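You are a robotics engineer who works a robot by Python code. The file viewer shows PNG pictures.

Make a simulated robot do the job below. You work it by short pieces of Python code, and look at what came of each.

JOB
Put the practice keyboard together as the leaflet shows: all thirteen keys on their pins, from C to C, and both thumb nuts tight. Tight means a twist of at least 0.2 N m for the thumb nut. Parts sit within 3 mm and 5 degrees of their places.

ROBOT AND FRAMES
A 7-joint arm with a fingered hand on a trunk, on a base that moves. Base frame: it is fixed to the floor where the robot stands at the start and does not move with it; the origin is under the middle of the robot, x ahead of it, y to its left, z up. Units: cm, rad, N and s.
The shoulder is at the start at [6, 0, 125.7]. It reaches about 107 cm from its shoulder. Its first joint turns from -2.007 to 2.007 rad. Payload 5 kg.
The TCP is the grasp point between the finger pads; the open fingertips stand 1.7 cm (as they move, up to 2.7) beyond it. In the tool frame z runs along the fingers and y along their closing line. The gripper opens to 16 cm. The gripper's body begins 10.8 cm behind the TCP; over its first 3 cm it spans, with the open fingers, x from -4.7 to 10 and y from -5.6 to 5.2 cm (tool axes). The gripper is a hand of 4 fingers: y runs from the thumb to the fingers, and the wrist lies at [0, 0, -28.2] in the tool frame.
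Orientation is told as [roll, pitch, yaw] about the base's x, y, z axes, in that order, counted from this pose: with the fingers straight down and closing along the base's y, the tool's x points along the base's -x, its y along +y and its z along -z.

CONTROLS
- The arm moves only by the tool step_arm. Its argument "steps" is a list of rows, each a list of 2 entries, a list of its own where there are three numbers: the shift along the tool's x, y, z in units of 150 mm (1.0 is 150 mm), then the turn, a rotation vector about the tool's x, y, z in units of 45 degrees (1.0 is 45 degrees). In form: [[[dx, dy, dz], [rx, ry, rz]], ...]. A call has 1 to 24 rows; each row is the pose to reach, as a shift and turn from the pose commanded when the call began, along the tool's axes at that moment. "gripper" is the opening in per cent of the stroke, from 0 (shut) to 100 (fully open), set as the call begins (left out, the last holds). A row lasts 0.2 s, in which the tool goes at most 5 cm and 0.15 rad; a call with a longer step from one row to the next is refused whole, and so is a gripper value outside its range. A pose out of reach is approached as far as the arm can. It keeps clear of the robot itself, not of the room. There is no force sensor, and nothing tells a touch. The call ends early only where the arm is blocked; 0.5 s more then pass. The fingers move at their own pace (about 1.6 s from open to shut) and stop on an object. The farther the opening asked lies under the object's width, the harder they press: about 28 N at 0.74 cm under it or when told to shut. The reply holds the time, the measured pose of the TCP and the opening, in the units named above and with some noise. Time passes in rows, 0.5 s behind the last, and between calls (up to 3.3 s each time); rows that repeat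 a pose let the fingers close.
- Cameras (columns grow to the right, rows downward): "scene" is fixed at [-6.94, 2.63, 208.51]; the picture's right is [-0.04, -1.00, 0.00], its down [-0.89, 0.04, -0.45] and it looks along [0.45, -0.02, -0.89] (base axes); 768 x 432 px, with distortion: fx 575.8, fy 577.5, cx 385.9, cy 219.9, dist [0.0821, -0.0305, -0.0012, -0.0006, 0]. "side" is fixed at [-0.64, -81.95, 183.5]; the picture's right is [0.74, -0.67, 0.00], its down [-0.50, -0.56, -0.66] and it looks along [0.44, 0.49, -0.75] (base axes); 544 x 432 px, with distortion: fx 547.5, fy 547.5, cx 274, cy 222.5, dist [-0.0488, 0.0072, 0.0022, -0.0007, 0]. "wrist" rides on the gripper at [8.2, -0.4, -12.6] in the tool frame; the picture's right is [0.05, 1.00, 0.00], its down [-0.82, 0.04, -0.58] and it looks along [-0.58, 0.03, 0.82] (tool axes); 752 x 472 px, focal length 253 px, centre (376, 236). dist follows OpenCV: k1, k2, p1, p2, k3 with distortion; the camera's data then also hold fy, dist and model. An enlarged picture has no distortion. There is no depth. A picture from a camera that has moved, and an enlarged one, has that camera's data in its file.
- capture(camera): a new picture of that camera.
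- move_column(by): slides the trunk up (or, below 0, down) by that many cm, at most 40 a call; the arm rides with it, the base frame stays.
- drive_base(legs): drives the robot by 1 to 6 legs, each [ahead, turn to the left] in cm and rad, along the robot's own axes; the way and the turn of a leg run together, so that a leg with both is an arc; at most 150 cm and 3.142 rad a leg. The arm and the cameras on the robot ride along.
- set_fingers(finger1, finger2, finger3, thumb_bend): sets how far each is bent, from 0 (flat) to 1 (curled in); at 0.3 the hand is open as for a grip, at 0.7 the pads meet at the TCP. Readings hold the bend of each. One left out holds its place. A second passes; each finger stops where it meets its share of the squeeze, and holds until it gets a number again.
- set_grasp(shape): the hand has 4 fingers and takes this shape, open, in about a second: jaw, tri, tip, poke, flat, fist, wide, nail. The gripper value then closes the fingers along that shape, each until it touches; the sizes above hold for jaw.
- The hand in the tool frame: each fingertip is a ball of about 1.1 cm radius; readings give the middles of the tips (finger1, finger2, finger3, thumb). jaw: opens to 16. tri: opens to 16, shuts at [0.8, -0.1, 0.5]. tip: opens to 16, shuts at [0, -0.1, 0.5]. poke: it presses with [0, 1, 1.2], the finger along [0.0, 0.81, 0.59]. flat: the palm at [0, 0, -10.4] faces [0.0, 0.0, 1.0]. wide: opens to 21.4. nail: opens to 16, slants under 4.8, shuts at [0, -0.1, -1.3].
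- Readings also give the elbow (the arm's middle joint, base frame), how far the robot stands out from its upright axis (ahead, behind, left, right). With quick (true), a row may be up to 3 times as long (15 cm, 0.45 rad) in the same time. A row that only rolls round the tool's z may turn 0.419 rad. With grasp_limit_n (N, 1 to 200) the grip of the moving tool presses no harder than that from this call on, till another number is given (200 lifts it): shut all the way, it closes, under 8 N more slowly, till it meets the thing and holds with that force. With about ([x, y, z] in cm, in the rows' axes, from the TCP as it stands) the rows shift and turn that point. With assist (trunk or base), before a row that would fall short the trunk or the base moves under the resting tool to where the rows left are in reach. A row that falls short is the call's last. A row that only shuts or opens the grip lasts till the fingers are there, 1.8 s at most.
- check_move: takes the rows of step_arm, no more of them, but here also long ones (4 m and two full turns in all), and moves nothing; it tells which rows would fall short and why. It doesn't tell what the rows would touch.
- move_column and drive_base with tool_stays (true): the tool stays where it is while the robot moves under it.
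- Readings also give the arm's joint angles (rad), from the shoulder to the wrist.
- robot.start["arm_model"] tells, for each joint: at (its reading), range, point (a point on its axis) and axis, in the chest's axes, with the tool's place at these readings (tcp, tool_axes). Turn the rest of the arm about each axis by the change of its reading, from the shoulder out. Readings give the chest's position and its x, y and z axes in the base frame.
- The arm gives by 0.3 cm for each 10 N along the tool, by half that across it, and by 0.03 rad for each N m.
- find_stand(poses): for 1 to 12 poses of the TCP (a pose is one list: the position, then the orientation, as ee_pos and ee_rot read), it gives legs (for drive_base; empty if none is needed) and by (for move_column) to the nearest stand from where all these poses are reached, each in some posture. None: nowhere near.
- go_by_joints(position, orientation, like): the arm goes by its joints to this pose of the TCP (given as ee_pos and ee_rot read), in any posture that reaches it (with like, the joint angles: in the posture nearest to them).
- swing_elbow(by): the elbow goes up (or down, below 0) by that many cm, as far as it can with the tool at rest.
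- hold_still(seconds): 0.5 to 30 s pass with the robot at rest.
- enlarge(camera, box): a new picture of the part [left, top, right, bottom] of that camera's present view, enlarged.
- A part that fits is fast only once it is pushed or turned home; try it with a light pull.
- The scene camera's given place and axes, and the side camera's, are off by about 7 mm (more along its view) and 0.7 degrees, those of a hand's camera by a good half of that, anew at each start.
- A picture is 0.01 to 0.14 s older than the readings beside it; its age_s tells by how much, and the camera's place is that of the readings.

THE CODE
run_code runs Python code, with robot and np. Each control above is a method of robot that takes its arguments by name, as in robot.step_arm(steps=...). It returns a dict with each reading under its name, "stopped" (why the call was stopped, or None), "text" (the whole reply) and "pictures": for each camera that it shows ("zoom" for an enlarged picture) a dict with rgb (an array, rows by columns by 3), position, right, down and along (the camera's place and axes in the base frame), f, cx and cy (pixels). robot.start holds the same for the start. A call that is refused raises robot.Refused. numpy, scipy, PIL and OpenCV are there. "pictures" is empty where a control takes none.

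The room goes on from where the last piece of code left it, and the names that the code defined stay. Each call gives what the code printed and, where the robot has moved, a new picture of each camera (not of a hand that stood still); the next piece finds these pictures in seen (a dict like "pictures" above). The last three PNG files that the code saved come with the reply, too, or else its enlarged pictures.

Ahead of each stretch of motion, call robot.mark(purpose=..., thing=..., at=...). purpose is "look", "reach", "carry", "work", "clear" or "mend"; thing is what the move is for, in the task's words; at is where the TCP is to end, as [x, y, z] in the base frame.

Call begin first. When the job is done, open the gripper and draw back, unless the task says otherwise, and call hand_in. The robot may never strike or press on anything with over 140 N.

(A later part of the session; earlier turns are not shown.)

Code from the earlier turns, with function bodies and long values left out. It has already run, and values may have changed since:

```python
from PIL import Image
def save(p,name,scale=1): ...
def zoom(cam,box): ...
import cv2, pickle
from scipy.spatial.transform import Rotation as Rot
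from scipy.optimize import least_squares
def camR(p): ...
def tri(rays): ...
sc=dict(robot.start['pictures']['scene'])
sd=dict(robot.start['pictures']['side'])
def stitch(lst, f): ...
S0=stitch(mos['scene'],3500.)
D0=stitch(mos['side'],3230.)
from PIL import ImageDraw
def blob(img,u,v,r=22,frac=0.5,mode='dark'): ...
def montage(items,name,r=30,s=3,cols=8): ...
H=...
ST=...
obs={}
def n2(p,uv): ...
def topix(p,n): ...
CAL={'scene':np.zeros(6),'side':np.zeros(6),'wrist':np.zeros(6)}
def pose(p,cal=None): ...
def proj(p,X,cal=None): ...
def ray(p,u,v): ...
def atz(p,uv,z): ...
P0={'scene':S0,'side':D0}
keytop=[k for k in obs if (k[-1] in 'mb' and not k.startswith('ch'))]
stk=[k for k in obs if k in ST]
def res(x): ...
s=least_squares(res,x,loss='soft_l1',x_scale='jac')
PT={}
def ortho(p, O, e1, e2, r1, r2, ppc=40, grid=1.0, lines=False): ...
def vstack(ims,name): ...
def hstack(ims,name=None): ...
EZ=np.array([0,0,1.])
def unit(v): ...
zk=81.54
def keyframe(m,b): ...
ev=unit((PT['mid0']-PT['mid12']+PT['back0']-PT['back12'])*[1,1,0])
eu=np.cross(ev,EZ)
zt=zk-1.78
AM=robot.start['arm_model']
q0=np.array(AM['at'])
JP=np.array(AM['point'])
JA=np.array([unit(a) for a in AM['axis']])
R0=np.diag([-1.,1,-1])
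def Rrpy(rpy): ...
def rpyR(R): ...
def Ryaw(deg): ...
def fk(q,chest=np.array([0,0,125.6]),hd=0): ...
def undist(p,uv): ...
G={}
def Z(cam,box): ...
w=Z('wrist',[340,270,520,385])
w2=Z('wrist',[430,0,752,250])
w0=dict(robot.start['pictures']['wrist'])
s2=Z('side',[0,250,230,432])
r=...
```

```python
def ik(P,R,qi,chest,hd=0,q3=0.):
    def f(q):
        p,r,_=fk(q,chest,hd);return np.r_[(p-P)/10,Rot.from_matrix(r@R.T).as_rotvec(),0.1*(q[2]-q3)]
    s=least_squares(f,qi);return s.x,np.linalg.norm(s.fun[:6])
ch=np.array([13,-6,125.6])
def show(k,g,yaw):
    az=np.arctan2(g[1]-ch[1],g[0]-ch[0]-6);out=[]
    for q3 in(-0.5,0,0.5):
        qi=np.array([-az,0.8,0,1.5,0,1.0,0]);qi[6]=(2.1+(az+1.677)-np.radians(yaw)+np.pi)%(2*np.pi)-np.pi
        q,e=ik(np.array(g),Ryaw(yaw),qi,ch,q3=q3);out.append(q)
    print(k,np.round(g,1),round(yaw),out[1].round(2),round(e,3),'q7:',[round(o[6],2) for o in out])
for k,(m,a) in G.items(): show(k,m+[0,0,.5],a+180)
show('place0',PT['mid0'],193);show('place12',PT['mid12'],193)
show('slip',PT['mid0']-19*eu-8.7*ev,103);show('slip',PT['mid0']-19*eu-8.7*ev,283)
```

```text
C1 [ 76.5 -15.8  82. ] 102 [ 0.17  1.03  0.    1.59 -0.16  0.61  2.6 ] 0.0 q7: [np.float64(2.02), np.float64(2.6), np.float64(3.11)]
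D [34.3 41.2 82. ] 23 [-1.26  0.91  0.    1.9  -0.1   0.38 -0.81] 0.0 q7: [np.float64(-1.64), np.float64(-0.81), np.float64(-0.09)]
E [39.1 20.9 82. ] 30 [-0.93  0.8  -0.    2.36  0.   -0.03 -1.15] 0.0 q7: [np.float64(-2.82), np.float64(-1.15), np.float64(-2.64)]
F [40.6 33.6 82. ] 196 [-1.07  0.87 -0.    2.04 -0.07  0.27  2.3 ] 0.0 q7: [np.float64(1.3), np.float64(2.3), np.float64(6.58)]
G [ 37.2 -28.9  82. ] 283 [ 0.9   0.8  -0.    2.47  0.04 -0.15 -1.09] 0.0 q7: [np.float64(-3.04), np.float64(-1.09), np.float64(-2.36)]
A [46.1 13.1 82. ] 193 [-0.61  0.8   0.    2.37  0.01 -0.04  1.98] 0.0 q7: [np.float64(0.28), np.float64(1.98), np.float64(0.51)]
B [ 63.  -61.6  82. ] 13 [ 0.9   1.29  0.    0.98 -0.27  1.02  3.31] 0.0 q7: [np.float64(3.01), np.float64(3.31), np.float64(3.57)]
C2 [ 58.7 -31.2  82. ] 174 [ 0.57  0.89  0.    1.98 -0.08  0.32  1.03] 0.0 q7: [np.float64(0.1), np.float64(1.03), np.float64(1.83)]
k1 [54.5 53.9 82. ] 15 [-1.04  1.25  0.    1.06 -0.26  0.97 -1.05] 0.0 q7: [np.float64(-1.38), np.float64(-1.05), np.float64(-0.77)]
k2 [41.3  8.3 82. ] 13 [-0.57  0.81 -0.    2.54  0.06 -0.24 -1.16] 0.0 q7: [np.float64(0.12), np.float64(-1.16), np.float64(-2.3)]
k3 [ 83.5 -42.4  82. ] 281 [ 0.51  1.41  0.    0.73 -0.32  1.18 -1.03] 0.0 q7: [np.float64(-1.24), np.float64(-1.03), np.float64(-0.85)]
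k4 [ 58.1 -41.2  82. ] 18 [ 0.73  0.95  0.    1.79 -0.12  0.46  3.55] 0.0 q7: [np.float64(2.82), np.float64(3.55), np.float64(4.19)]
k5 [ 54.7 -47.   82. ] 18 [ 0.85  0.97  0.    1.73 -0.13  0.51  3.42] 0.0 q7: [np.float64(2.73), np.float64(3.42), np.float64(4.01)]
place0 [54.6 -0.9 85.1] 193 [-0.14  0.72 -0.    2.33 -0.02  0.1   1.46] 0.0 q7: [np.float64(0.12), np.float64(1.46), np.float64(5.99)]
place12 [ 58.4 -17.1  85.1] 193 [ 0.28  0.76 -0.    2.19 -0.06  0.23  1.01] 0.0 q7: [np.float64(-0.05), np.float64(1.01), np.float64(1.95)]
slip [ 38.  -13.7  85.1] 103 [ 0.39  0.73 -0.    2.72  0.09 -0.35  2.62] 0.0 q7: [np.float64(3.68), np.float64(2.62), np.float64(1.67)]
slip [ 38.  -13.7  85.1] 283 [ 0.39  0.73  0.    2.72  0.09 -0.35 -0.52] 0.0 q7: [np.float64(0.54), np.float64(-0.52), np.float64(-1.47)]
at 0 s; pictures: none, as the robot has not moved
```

```python
from scipy.spatial.transform import Slerp
from scipy.interpolate import PchipInterpolator
CMD={'P':np.array([-0.54,-60.41,112.35]),'R':Rrpy([0,0,0])}
LOG=[];LAST={'r':robot.start}
def yawof(R): return np.degrees(rpyR(R)[2])
def rel(P,R):
    return [list(map(float,CMD['R'].T@(P-CMD['P'])/15)),list(map(float,Rot.from_matrix(CMD['R'].T@R).as_rotvec()/(np.pi/4)))]
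def report(r,full=False):
    LAST['r']=r;P=np.array(r['ee_pos']);R=Rrpy(r['ee_rot'])
    LOG.append((CMD['P'].copy(),CMD['R'].copy(),{k:v for k,v in r.items() if k!='pictures'}))
    print('t',r['time'],'stopped',r['stopped'],'pos',P,'err',P-CMD['P'],'roterr',Rot.from_matrix(R@CMD['R'].T).as_rotvec().round(4),'open',r['opening'],'q',np.array(r['joint angles']).round(2),'chest z',r['chest position'][2])
    print('  tips',r['fingertips'])
    if full or r['stopped']: print(r['text'])
def send(poses,**kw):
    for i in range(0,len(poses),24):
        part=poses[i:i+24]
        r=robot.step_arm(steps=[rel(P,R) for P,R in part],**kw)
        CMD['P'],CMD['R']=np.array(part[-1][0],float),part[-1][1].copy()
        report(r)
        if r['stopped']: raise RuntimeError('stopped')
    return r
def path(wps,R1=None,dyaw=None,vmax=4.7,wmax=0.142,rot=(0,1),rnd=5.,ease=True,vend=None,nmin=1):
    """poses from the commanded pose through way points (corners rounded); the turn runs over the share rot of the way"""
    pts=[CMD['P']]+[np.asarray(w,float) for w in wps];Q=[pts[0]]
    for i in range(1,len(pts)-1):
        a,b,c=pts[i-1:i+2];la,lc=np.linalg.norm(a-b),np.linalg.norm(c-b)
        ra=min(rnd,la*0.5);rc=min(rnd,lc*0.5);A_=b+(a-b)/la*ra;C_=b+(c-b)/lc*rc
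        Q+=[(1-t)**2*A_+2*t*(1-t)*b+t*t*C_ for t in np.linspace(0,1,12)]
    Q.append(pts[-1]);Q=np.array(Q);s=np.r_[0,np.cumsum(np.linalg.norm(np.diff(Q,axis=0),axis=1)+1e-9)];L=s[-1]
    Ra=CMD['R'];R1=Ra if R1 is None else R1
    D=R1@Ra.T;y=np.arctan2(D[1,0]-D[0,1],D[0,0]+D[1,1])
    if dyaw is not None: y+=2*np.pi*np.round((np.radians(dyaw)-y)/(2*np.pi))
    rest=Rot.from_matrix((Rot.from_euler('z',y).as_matrix()@Ra).T@R1).as_rotvec()
    t=np.linspace(0,1,801);P=np.stack([np.interp(t*L,s,Q[:,i]) for i in range(3)],1)
    fr=np.clip((t-rot[0])/(rot[1]-rot[0]),0,1);ang=np.hypot(y,np.linalg.norm(rest))+0.3*np.linalg.norm(rest)
    v=np.full(800,vmax,float)
    if ease:
        d0=t[1:]*L;d1=(1-t[:-1])*L
        v=np.minimum(v,np.minimum(np.sqrt(1.0+5*d0),np.sqrt((0.8 if vend is None else vend)**2+3*d1)))
    dt=np.maximum(L/800/v,np.diff(fr)*ang/wmax);T=np.r_[0,np.cumsum(dt)];n=max(nmin,int(np.ceil(T[-1]-1e-6)))
    out=[]
    for k in range(1,n+1):
        tk=np.interp(T[-1]*k/n,T,t);f=np.interp(tk,t,fr)
        out.append((np.array([np.interp(tk,t,P[:,i]) for i in range(3)]),Rot.from_euler('z',y*f).as_matrix()@Ra@Rot.from_rotvec(rest*f).as_matrix()))
    return out
def check(poses):
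    idx=np.unique(np.round(np.linspace(0,len(poses)-1,min(24,len(poses)))).astype(int))
    t=robot.check_move(steps=[rel(*poses[i]) for i in idx])['text'];print(len(poses),'rows;',t);return 'every row is in reach' in t
WOBS=[]
for k,uv in {'Bb':(86,346),'Bm':(143,503),'k5b':(431,232),'k5m':(483,406),'k4b':(563,292),'k4m':(601,456),'C2m':(818,470),'n2':(431,598)}.items():
    WOBS.append((w,k,blob(w['rgb'],uv[0]/1.6,uv[1]/1.6,r=9)))
ps=path([[52,-29,104]],Ryaw(70))
if check(ps):
    robot.mark(purpose='reach',thing='low C key',at=[76.2,-14.3,82.2])
    r=send(ps,gripper=19)
```

```text
15 rows; every row is in reach
fingertips at the last pose, as now bent (base frame): [[42.5, -28.8, 103.3], [43.5, -26.0, 103.3], [44.6, -23.1, 103.3], [60.6, -32.2, 103.6]]
t 3.5 stopped None pos [ 52.06 -29.15 103.89] err [ 0.06 -0.15 -0.11] roterr [-0.002 -0.002  0.   ] open 3.03 q [ 0.5   0.55 -0.08  1.79 -0.19  0.93  2.64] chest z 125.61
  tips [[3.04, 2.49, 0.64], [0.05, 2.47, 0.54], [-3.04, 2.54, 0.58], [0.0, -2.79, 0.42]]
at 4 s; pictures: scene, wrist, side
```

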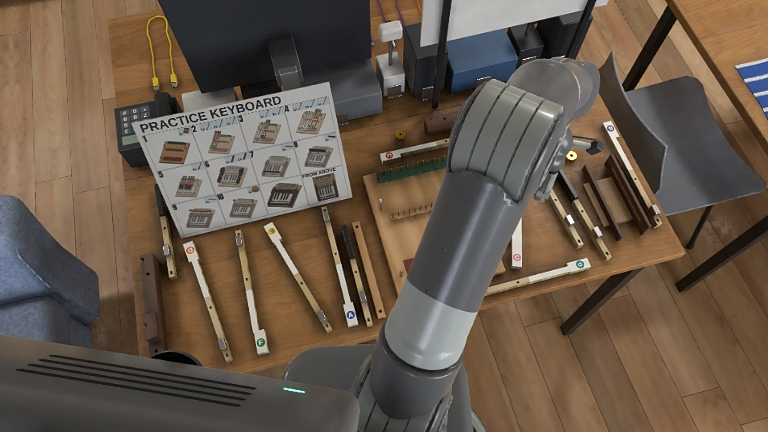

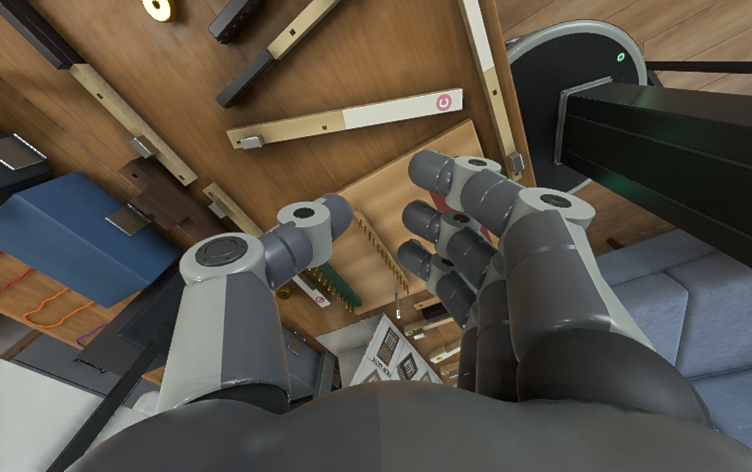

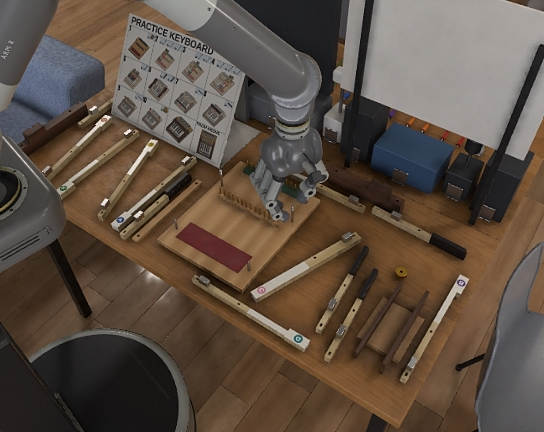

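```python
SZ={'scene':(768,432),'side':(544,432),'wrist':(752,472)}
def cur(cam):
    p=dict(robot.capture(camera=cam)['pictures'][cam]);p['cam']=cam;return p
def rawpix(p,X):
    uv=proj(p,X)
    if 'dist' in p:
        n=n2(p,uv);k1,k2,p1,p2,_=p['dist'];r2=n@n;d=1+k1*r2+k2*r2*r2
        uv=np.array([(n[0]*d+2*p1*n[0]*n[1]+p2*(r2+2*n[0]**2))*p['f']+p['cx'],(n[1]*d+p1*(r2+2*n[1]**2)+2*p2*n[0]*n[1])*p['fy']+p['cy']])
    return uv
def ZX(p,X,mag=6):
    W,Hh=SZ[p['cam']];uv=rawpix(p,X);w_,h_=W/mag,Hh/mag
    x=np.clip(uv[0]-w_/2,0,W-w_);y=np.clip(uv[1]-h_/2,0,Hh-h_)
    return Z(p['cam'],[x,y,x+w_,y+h_])
def inview(p,X,m=6):
    o,R=pose(p);W,Hh=SZ[p['cam']]
    if (np.asarray(X)-o)@R[:,2]<1: return False
    uv=proj(p,X);return m<uv[0]<W-m and m<uv[1]<Hh-m
def slim(p): return {k:v for k,v in p.items() if k not in('rgb','rd')}
for k in obs:
    if k not in PT and 'scene' in obs[k]: PT[k]=atz(S0,obs[k]['scene'],{'chRb':83.02}.get(k,zk))
OB=[(slim(P0[c]),k,uv) for k in obs for c,uv in obs[k].items() if k not in('bFL','bFR','bBR','bBL')]+[(slim(p),k,uv) for p,k,uv in WOBS]
def BA(verbose=True):
    ks=sorted(set(k for _,k,_ in OB));ks=[k for k in ks if sum(1 for o in OB if o[1]==k)>=2 or k in keytop or k in stk];ix={k:i for i,k in enumerate(ks)}
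    ob=[o for o in OB if o[1] in ix]
    wp=sorted(set(tuple(p['position']) for p,_,_ in ob if p['cam']=='wrist'));wi={t:i for i,t in enumerate(wp)};nw=len(wp)
    Rn=np.array([camR(p) for p,_,_ in ob]);On=np.array([p['position'] for p,_,_ in ob]);N=np.array([n2(p,uv) for p,_,uv in ob])
    ci=np.array([['scene','side','wrist'].index(p['cam']) for p,_,_ in ob]);pi=np.array([ix[k] for _,k,_ in ob])
    ji=np.array([wi[tuple(p['position'])]+1 if p['cam']=='wrist' else 0 for p,_,_ in ob])
    sig=np.array([(0.7 if(k in H or k in ST) else 2)/3400 if p['cam']!='wrist' else 1.2/1500 for p,k,_ in ob])
    kt=[ix[k] for k in ks if k in keytop];st=[ix[k] for k in ks if k in stk]
    def res(x):
        c=x[:18].reshape(3,6);J=np.r_[np.zeros((1,6)),x[20:20+6*nw].reshape(nw,6)];X=x[20+6*nw:].reshape(-1,3);cc=c[ci]+J[ji]
        Y=np.einsum('ni,nij->nj',X[pi]-On,Rn)-cc[:,:3];Y=Rot.from_rotvec(-cc[:,3:]).apply(Y)
        return np.r_[((Y[:,:2]/Y[:,2:]-N)/sig[:,None]).ravel(),(X[kt,2]-x[18])/0.015,(X[st,2]-x[19])/0.015,(c/[[.5,.5,.9,.009,.009,.009]]*[[1],[1],[1.7]]).ravel(),(J[1:]/[.05,.05,.05,.002,.002,.002]).ravel()]
    x=np.r_[CAL['scene'],CAL['side'],CAL['wrist'],zk,zk,np.zeros(6*nw),np.array([PT[k] for k in ks]).ravel()]
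    s=least_squares(res,x,loss='soft_l1',x_scale='jac');x=s.x
    CAL['scene'],CAL['side'],CAL['wrist']=x[:18].reshape(3,6).copy()
    for k,Xi in zip(ks,x[20+6*nw:].reshape(-1,3)): PT[k]=Xi
    e=np.linalg.norm(res(x)[:2*len(ob)].reshape(-1,2),axis=1)
    cov=np.linalg.inv(s.jac.T@s.jac);sd_=np.sqrt(np.diag(cov))
    if verbose:
        print({k:v.round(4) for k,v in CAL.items()},'zk',x[18].round(3),'+-',sd_[18].round(3),'wrist sd',sd_[12:18].round(4));print('jit',x[20:20+6*nw].reshape(nw,6).round(4))
        print('bad',[(ob[i][0]['cam'],ob[i][1],round(e[i],1)) for i in np.argsort(-e)[:6]],'len',np.linalg.norm(PT['Bm']-PT['Bb']).round(3),'mid0',PT['mid0'])
    return x[18]
zk=BA()
def collect(keys,name='m1.png'):
    p=cur('wrist');out=[];items=[]
    for k in keys:
        if not inview(p,PT[k]): continue
        z=ZX(p,PT[k]);uv=proj(z,PT[k]);dist=np.linalg.norm(PT[k]-p['position']);sc_=z['f']/((PT[k]-p['position'])@p['along'])
        r_=int(sc_*(1.5 if k in ST else 0.75))
        if not(r_<uv[0]<z['rgb'].shape[1]-r_ and r_<uv[1]<z['rgb'].shape[0]-r_): continue
        b=blob(z['rgb'],*uv,r=r_,mode='col' if k in ST else 'dark',frac=0.6 if k in ST else 0.5)
        out.append((slim(z),k,b));items.append((z['rgb'],b,k+' %.1f'%np.linalg.norm(b-uv)))
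    montage(items,name,r=80,s=1,cols=9);return out
new=collect(['C2m','sC2','k4m','k3m','k3b','Gm','C1b','n2','sC1','chLb'])
s=Z('side',[240,110,350,235]);save(s,'a.png',2)
```

```text
Traceback (most recent call last):
  File "code17", line 46, in <module>
    zk=BA()
  File "code17", line 36, in BA
    x=np.r_[CAL['scene'],CAL['side'],CAL['wrist'],zk,zk,np.zeros(6*nw),np.array([PT[k] for k in ks]).ravel()]
                                                                                 ~~^^^
KeyError: 'C2b'
at 4 s; pictures: none, as the robot has not moved
```

```python
for k in obs:
    if k not in PT: PT[k]=atz(D0,obs[k]['side'],zk)
OB=[o for o in OB if o[1]!='C2b']
zk=BA()
def collect(keys,name='m1.png'):
    p=cur('wrist');out=[];items=[]
    for k in keys:
        if not inview(p,PT[k]): continue
        z=ZX(p,PT[k]);uv=proj(z,PT[k]);dist=np.linalg.norm(PT[k]-p['position']);sc_=z['f']/((PT[k]-p['position'])@p['along'])
        r_=int(sc_*(1.5 if k in ST else 0.75))
        if not(r_<uv[0]<z['rgb'].shape[1]-r_ and r_<uv[1]<z['rgb'].shape[0]-r_): continue
        b=blob(z['rgb'],*uv,r=r_,mode='col' if k in ST else 'dark',frac=0.6 if k in ST else 0.5)
        out.append((slim(z),k,b));items.append((z['rgb'],b,k+' %.1f'%np.linalg.norm(b-uv)))
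    montage(items,name,r=80,s=1,cols=9);return out
new=collect(['C2m','sC2','k4m','k3m','k3b','Gm','C1b','n2','sC1','chLb'])
s=Z('side',[240,110,350,235]);save(s,'a.png',2)
```

```text
{'scene': array([-0.18 ,  0.138,  0.828, -0.012, -0.003,  0.005]), 'side': array([ 0.08 ,  0.019, -0.505, -0.005,  0.004,  0.003]), 'wrist': array([-0.015,  0.038, -0.104,  0.003,  0.003, -0.001])} zk 81.149 +- 0.629 wrist sd [0.259 0.264 0.445 0.003 0.004 0.004]
jit [[-0.     0.001 -0.001  0.     0.    -0.   ]]
bad [('wrist', 'k5b', np.float64(0.5)), ('wrist', 'C2m', np.float64(0.5)), ('scene', 'mid12', np.float64(0.4)), ('scene', 'n1', np.float64(0.4)), ('scene', 'mid0', np.float64(0.4)), ('side', 'n1', np.float64(0.4))] len 11.822 mid0 [54.859 -1.048 84.713]
at 4 s; pictures: m1.png, a.png
```

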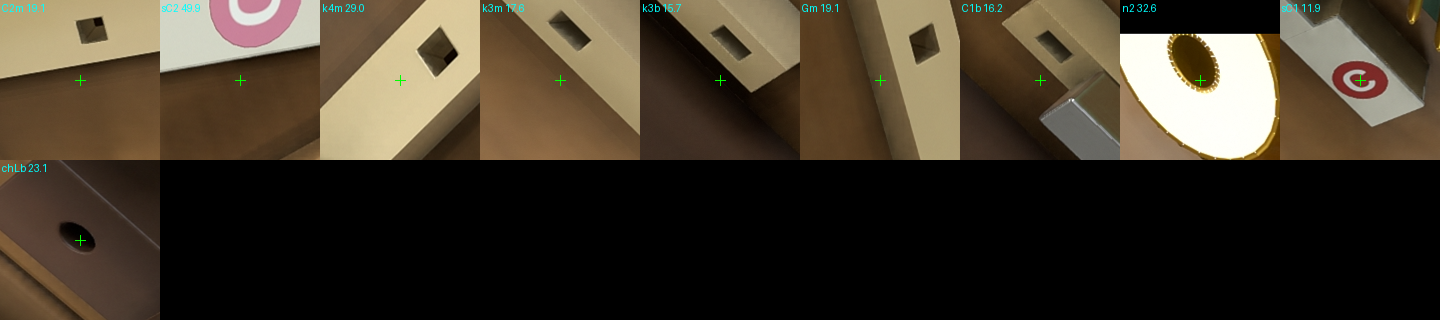

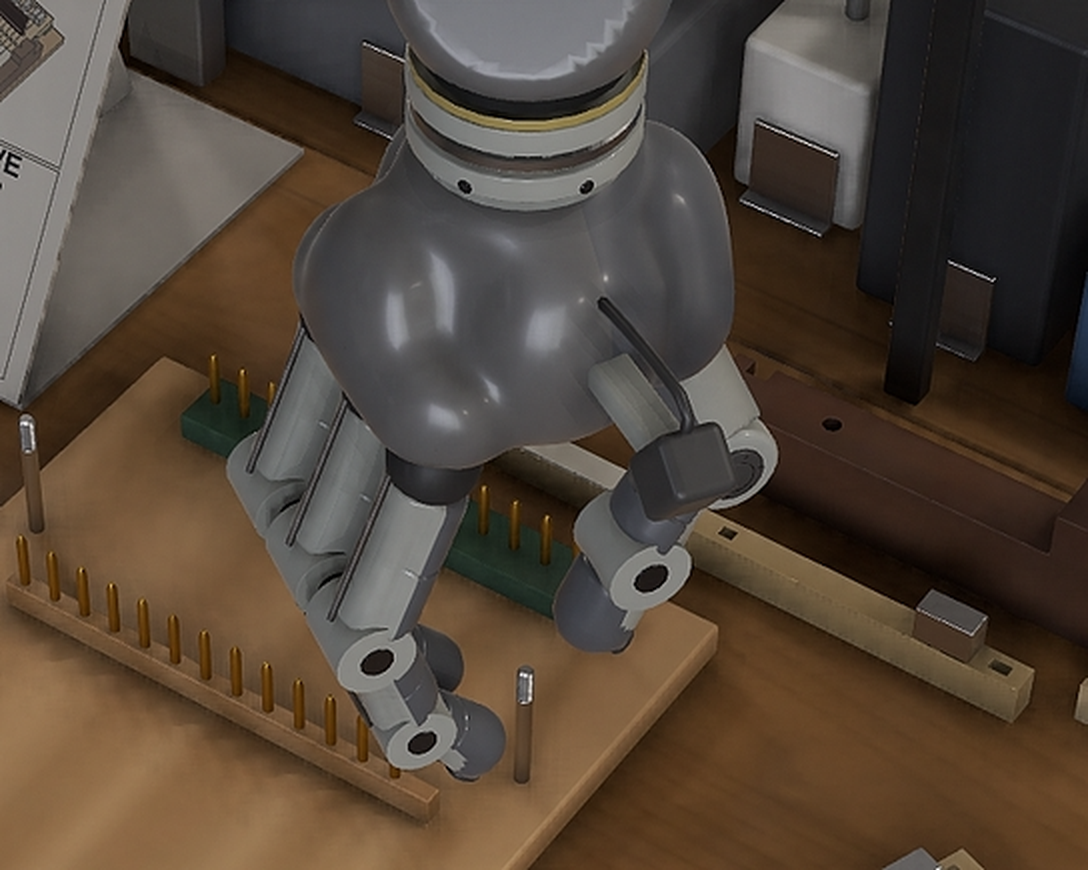

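```python
offs={'C2m':(12,-50),'k4m':(37,-28),'k3m':(10,-49),'k3b':(10,-37),'Gm':(44,-35),'C1b':(14,-34),'sC1':(0,0),'chLb':(-3,-3)}
OB+=[(p,k,uv+np.array(offs[k])) for p,k,uv in new if k in offs]
n_=len(offs);zk=BA()
new=collect(['C2m','sC2','k4m','k3m','k3b','Gm','C1b','sC1'])
OB=OB[:-n_]+new;zk=BA()
def tool():
    r=LAST['r'];return np.array(r['ee_pos']),Rrpy(r['ee_rot'])
P,R=tool();wp=cur('wrist')
hstack([ortho(s,P+R[:,0]*4.1,R[:,1],-R[:,2],(-9,9),(-4,12),ppc=42),ortho(s,P+R[:,0]*1.1,R[:,1],-R[:,2],(-9,9),(-4,12),ppc=42)],'a.png')
w=Z('wrist',[170,100,620,380])
hstack([ortho(w,P+R[:,0]*3.0,R[:,1],-R[:,2],(-9,9),(-4,12),ppc=42),ortho(w,P+R[:,0]*0,R[:,1],-R[:,2],(-9,9),(-4,12),ppc=42)],'b.png')
```

```text
{'scene': array([ 0.352,  0.212,  1.51 , -0.012, -0.001,  0.007]), 'side': array([ 0.027,  0.225, -0.209, -0.005,  0.006,  0.005]), 'wrist': array([-0.19 ,  0.231, -0.12 ,  0.005,  0.002, -0.   ])} zk 81.565 +- 0.477 wrist sd [0.271 0.291 0.364 0.002 0.003 0.003]
jit [[-0.001 -0.001 -0.005 -0.     0.     0.   ]
 [-0.003  0.006  0.004  0.001  0.    -0.   ]]
bad [('wrist', 'C2m', np.float64(0.7)), ('wrist', 'C2m', np.float64(0.5)), ('wrist', 'k3m', np.float64(0.5)), ('side', 'C2m', np.float64(0.5)), ('side', 'k3m', np.float64(0.5)), ('wrist', 'k3b', np.float64(0.5))] len 11.726 mid0 [54.571 -1.804 85.095]
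{'scene': array([ 0.395,  0.194,  1.542, -0.012, -0.001,  0.007]), 'side': array([ 0.037,  0.258, -0.175, -0.005,  0.006,  0.005]), 'wrist': array([-0.198,  0.25 , -0.125,  0.005,  0.002, -0.   ])} zk 81.564 +- 0.488 wrist sd [0.274 0.3   0.367 0.002 0.003 0.003]
jit [[-0.001 -0.001 -0.005 -0.     0.     0.   ]
 [-0.003  0.007  0.004  0.001  0.    -0.   ]]
bad [('wrist', 'sC2', np.float64(0.5)), ('wrist', 'C2m', np.float64(0.5)), ('scene', 'k4m', np.float64(0.4)), ('scene', 'mid12', np.float64(0.4)), ('scene', 'mid0', np.float64(0.4)), ('scene', 'n1', np.float64(0.4))] len 11.722 mid0 [54.565 -1.831 85.093]
at 4 s; pictures: m1.png, a.png, b.png
```

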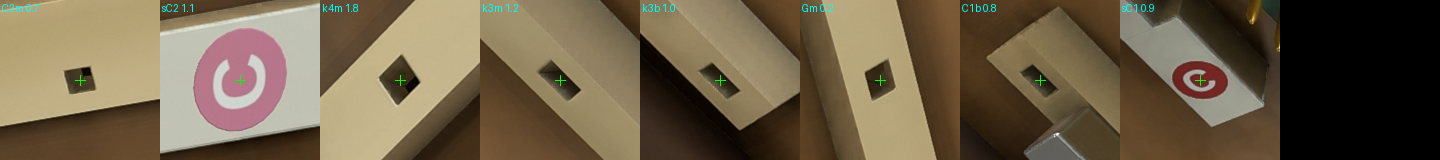

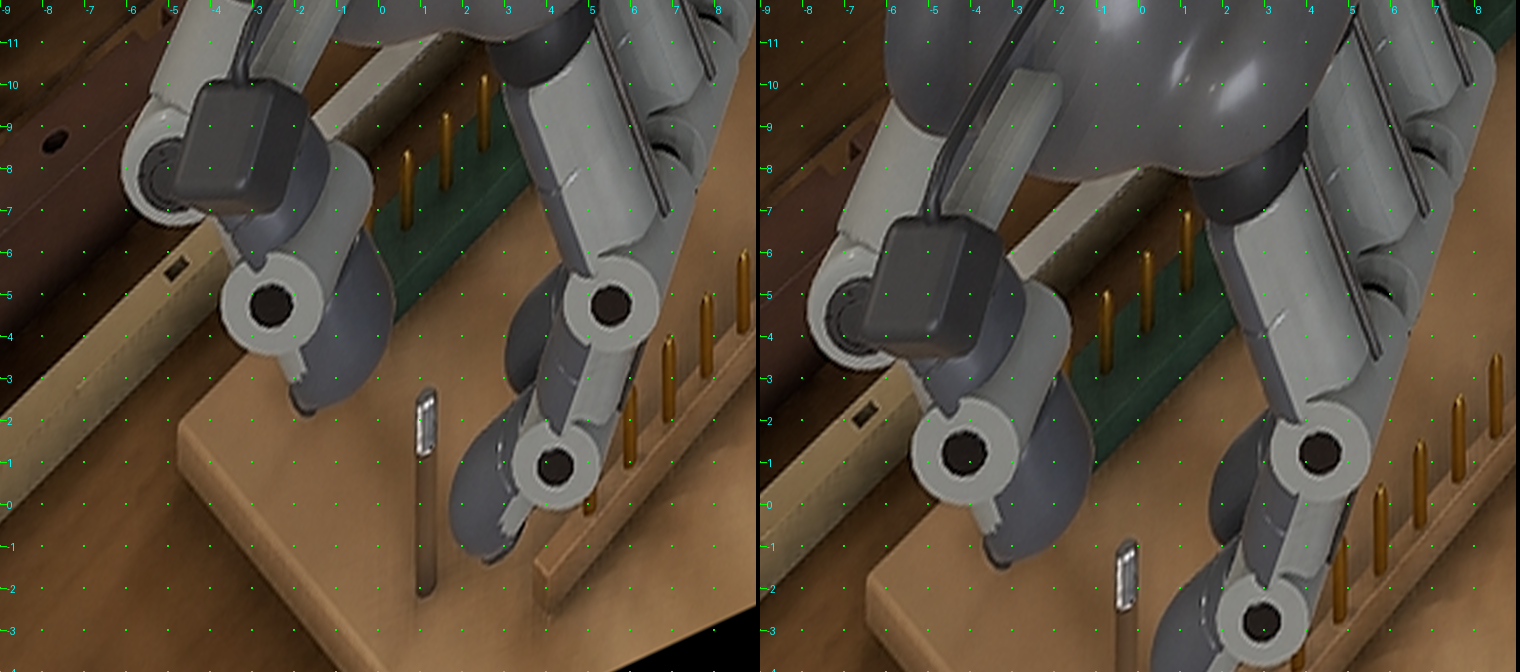

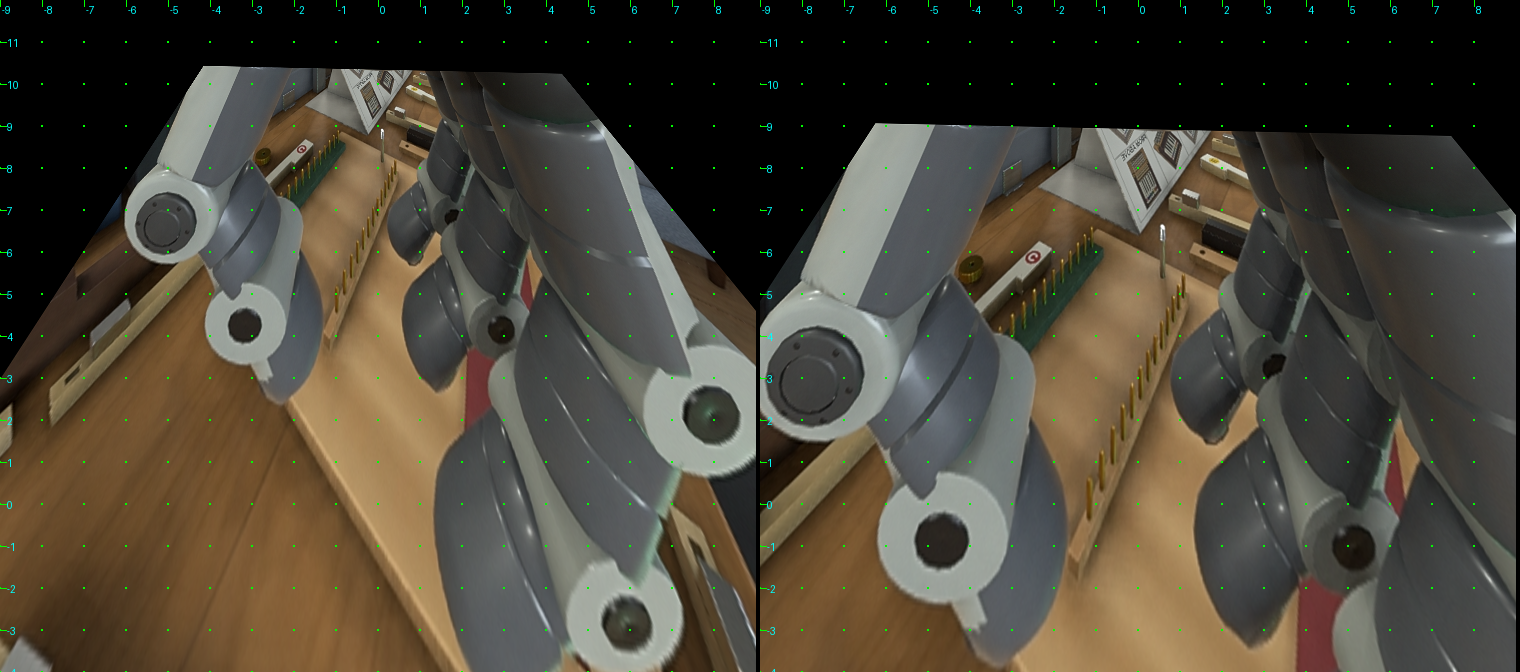

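```python
def overlay(p,curves,scale=1.,crop=None):
    im=Image.fromarray(p['rgb'])
    if scale!=1: im=im.resize((int(im.width*scale),int(im.height*scale)),Image.BICUBIC)
    d=ImageDraw.Draw(im)
    for c,col in curves:
        uv=proj(p,np.array(c))*scale-0.5;d.line([tuple(x) for x in uv],fill=col,width=1)
    return im
def sphere(p,C,r):
    o,_=pose(p);n=C-o;D=np.linalg.norm(n);n/=D;a=unit(np.cross(n,[0.3,0.2,1]));b=np.cross(n,a);t=np.linspace(0,2*np.pi,60)[:,None]
    return C-n*r*r/D+r*np.sqrt(1-(r/D)**2)*(np.cos(t)*a+np.sin(t)*b)
def tipsW():
    P,R=tool();return P+np.array(LAST['r']['fingertips'])@R.T
T=tipsW()
w=Z('wrist',[280,135,500,295]);s=ZX(cur('side'),T.mean(0))
overlay(w,[(sphere(w,t,1.1),(0,255,0)) for t in T],1.8).save('a.png')
overlay(s,[(sphere(s,t,1.1),(0,255,0)) for t in T],2.2).save('b.png')
```

```text
at 4 s; pictures: a.png, b.png
```

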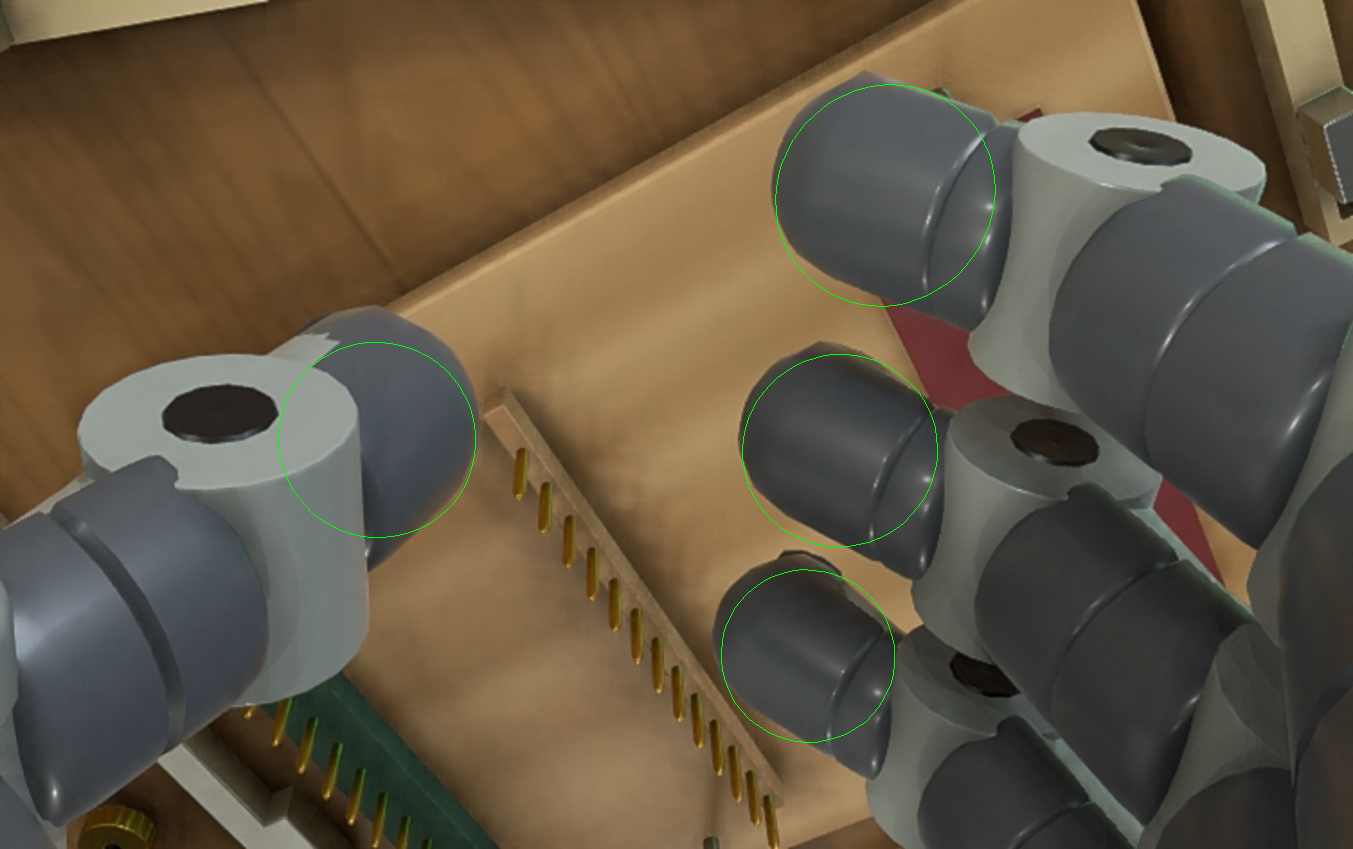

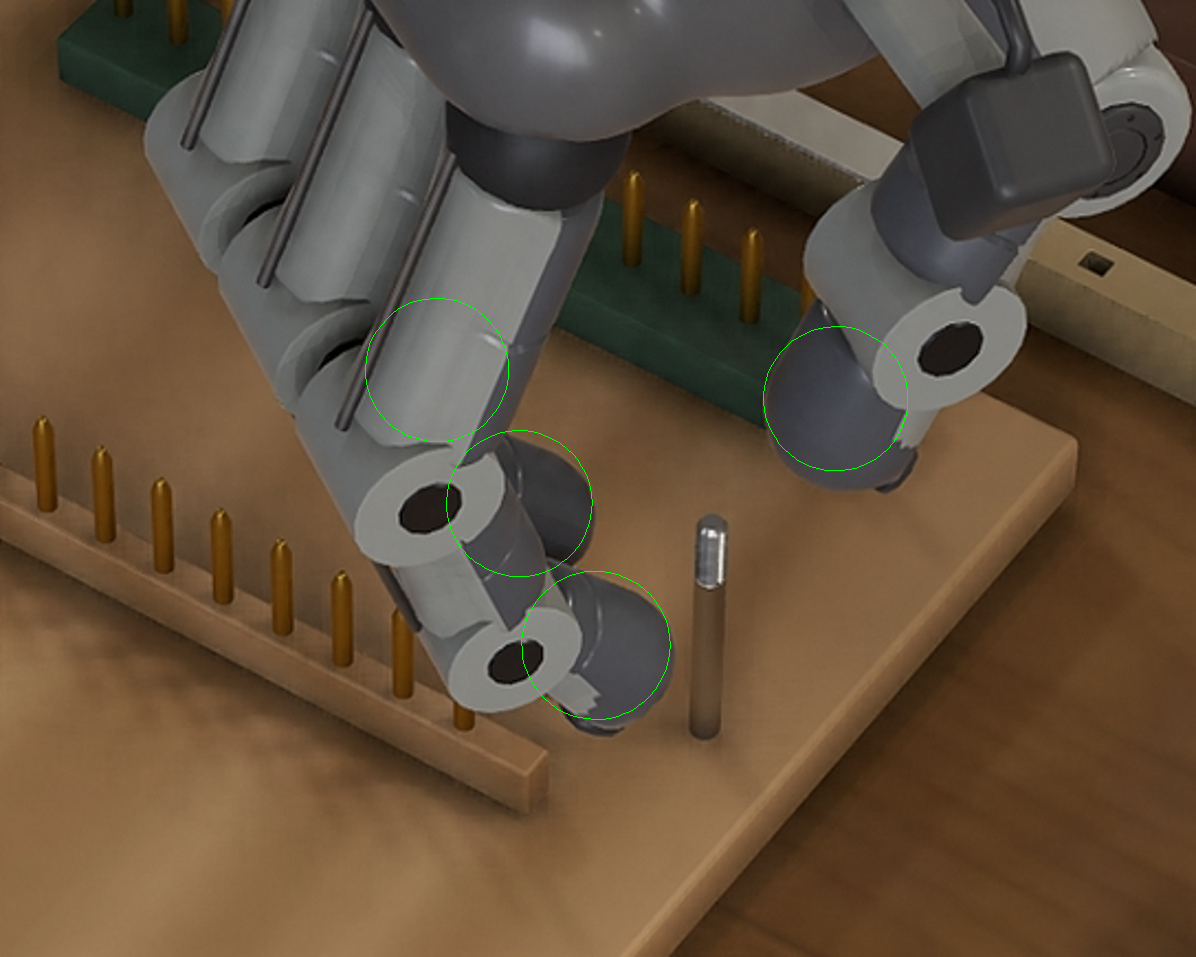

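```python
def kf(k):
    m,e,n=keyframe(PT[k+'m'].copy(),PT[k+'b'].copy());return m,e,n,np.degrees(np.arctan2(e[1],e[0]))
m,e,n,a=kf('C1');zt=zk-1.77
g=m-1.6*e;g[2]=zt+1.7+7;print(g,a+180)
ps=path([g+[-5,-3,7],g],Ryaw(a+180),rnd=8)
if check(ps): r=send(ps,gripper=17)
new=collect(['C1m','C1b','sC1','k3b','k3m','chLf','chLb','C2m','n1'])
```

```text
[ 75.95  -15.133  88.494] 101.78157235276666
9 rows; every row is in reach
fingertips at the last pose, as now bent (base frame): [[74.1, -18.6, 87.8], [73.5, -15.7, 87.8], [72.9, -12.8, 87.8], [78.7, -14.6, 88.0]]
t 5.8 stopped None pos [ 75.91 -15.05  88.34] err [-0.04   0.083 -0.154] roterr [-0.003  0.005  0.001] open 2.64 q [ 0.23  1.19  0.04  1.   -0.35  1.12  2.45] chest z 125.65
  tips [[3.03, 2.41, 0.72], [0.01, 2.35, 0.74], [-3.06, 2.41, 0.68], [0.03, -2.53, 0.38]]
at 6 s; pictures: scene, wrist, side, m1.png
```

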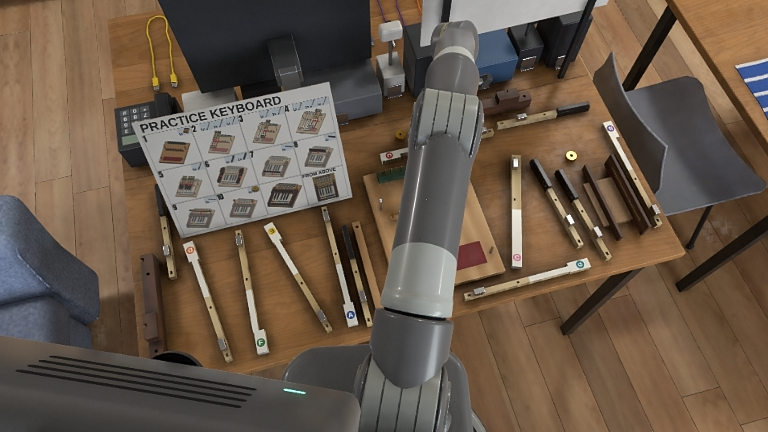

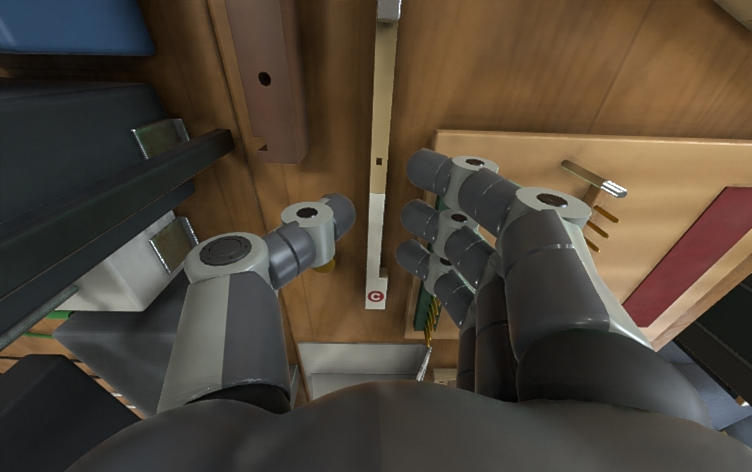

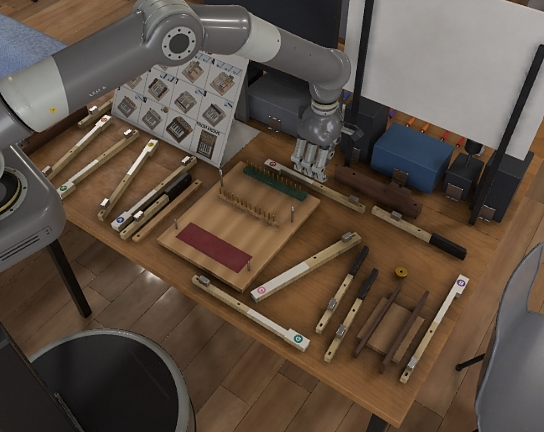

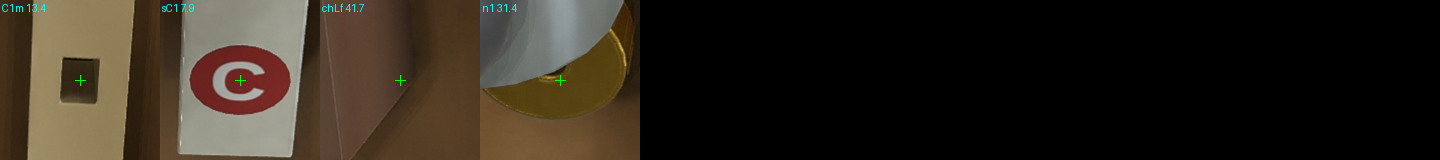

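```python
s=Z('side',[290,140,440,260]);c=Z('scene',[400,60,600,172])
O_=np.array([82,-28,83.5])
vstack([ortho(p,O_,-ev,eu,(-22,22),(-10,10),ppc=22,grid=2) for p in (D0,s)],'a.png')
vstack([ortho(p,O_,-ev,eu,(-22,22),(-10,10),ppc=22,grid=2) for p in (S0,c)],'b.png')
```

```text
at 6 s; pictures: a.png, b.png
```

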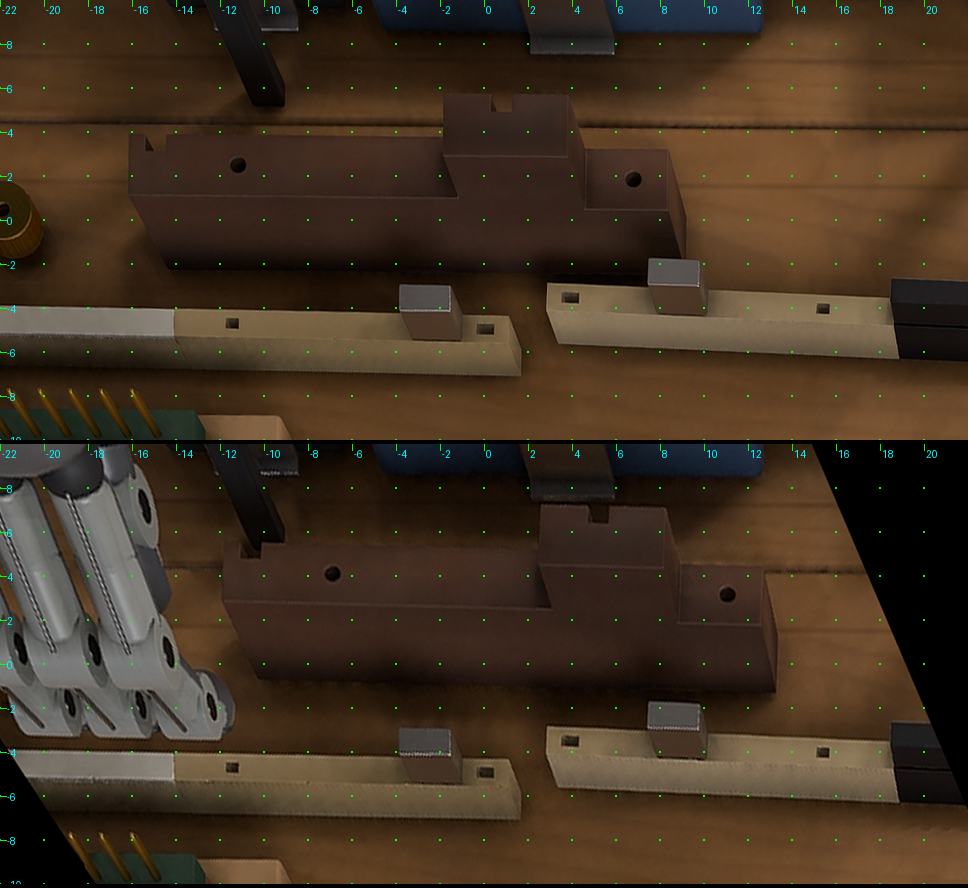

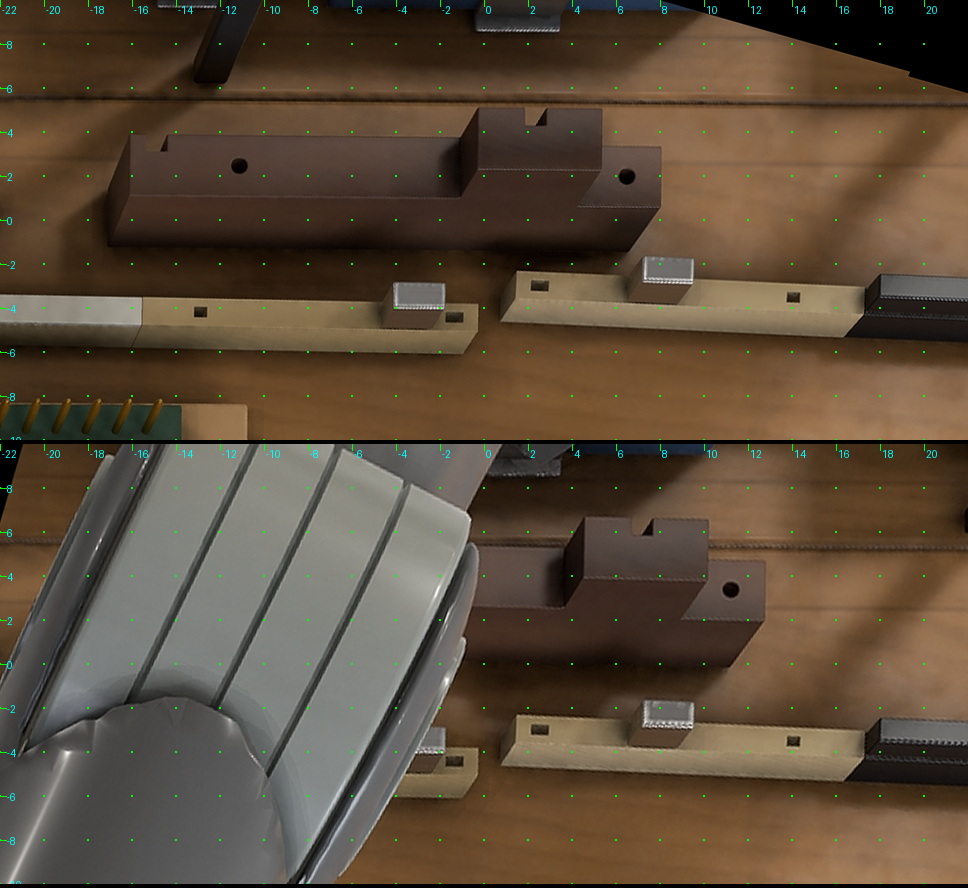

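```python
OB+=[o for o in new if o[1] in('C1m','sC1')];zk=BA()
wp=cur('wrist')
z1=ZX(wp,PT['studR']+[0,0,-3],4);z2=ZX(wp,PT['C1m']+9.5*e+[0,0,1],6)
m,e,n,a=kf('C1')
def box(O,e,n,u,v,z,up=EZ):
    c=[O+a_*e+b_*n for a_,b_ in[(u[0],v[0]),(u[1],v[0]),(u[1],v[1]),(u[0],v[1]),(u[0],v[0])]]
    out=[[p+zz*up for p in c] for zz in z]
    if len(z)>1: out+=[[p+z[0]*up,p+z[1]*up] for p in c[:4]]
    return out
hstack([overlay(z1,[([PT['studR'],PT['studR']-[0,0,5.7]],(0,255,0))]),overlay(z2,[(c,(0,255,0)) for c in box(m,e,n,(8.35,10.68),(-.57,.57),(1.5,))+box(m,e,n,(-2.7,12.8),(-.63,.63),(0,))])],'a.png')
T=tipsW();w=Z('wrist',[280,135,500,295]);s=ZX(cur('side'),T.mean(0))
hstack([overlay(w,[(sphere(w,t,rr),(0,255,0)) for t,rr in zip(T,[1.1,1.1,1.1,1.3])],1.1),overlay(s,[(sphere(s,t,rr),(0,255,0)) for t,rr in zip(T,[1.1,1.1,1.1,1.3])],1.3)],'b.png')
P,R=tool();print('cam in tool',R.T@(wp['position']-P),R.T@wp['along'],R.T@wp['right'])
Pp,Rp=np.array(LOG[0][2]['ee_pos']),Rrpy(LOG[0][2]['ee_rot']);pp=OB[-3][0];print(Rp.T@(pp['position']-Pp),Rp.T@pp['along'],Rp.T@pp['right'])
print('cmd',CMD['R'].T@(wp['position']-CMD['P']),CMD['R'].T@wp['along'],CMD['R'].T@wp['right'])
print(LOG[0][1].T@(pp['position']-LOG[0][0]),LOG[0][1].T@pp['along'],LOG[0][1].T@pp['right'])
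for l in LOG:
    p_,r_,_=fk(np.array(l[2]['joint angles']),np.array([0.04,-0.03,125.6]));print('fk-cmd',p_-l[0],Rot.from_matrix(r_@l[1].T).as_rotvec().round(4))
```

```text
{'scene': array([ 0.448,  0.237,  1.589, -0.013, -0.002,  0.005]), 'side': array([ 0.026,  0.216, -0.003, -0.005,  0.005,  0.004]), 'wrist': array([-0.078,  0.338, -0.1  ,  0.005,  0.003, -0.001])} zk 81.669 +- 0.441 wrist sd [0.173 0.303 0.353 0.002 0.002 0.003]
jit [[-0.004 -0.004 -0.005  0.    -0.     0.   ]
 [-0.001  0.024  0.009  0.     0.    -0.   ]
 [ 0.003 -0.011 -0.005  0.     0.     0.   ]]
bad [('wrist', 'sC2', np.float64(0.6)), ('wrist', 'sC1', np.float64(0.5)), ('wrist', 'C2m', np.float64(0.5)), ('scene', 'mid12', np.float64(0.4)), ('scene', 'k4m', np.float64(0.4)), ('scene', 'mid0', np.float64(0.4))] len 11.7 mid0 [54.415 -1.722 85.193]
cam in tool [  8.189  -0.465 -12.527] [-0.577  0.027  0.816] [0.05  0.999 0.002]
[  8.085  -0.503 -12.441] [-0.576  0.03   0.817] [ 0.05   0.999 -0.001]
cmd [  8.074  -0.523 -12.386] [-0.575  0.033  0.817] [ 0.051  0.999 -0.004]
[  8.193  -0.588 -12.34 ] [-0.575  0.028  0.818] [0.051 0.999 0.001]
fk-cmd [ 0.146 -0.075 -0.188] [-0.001 -0.     0.002]
fk-cmd [ 0.01   0.053 -0.196] [-0.003  0.006  0.001]
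at 6 s; pictures: a.png, b.png
```

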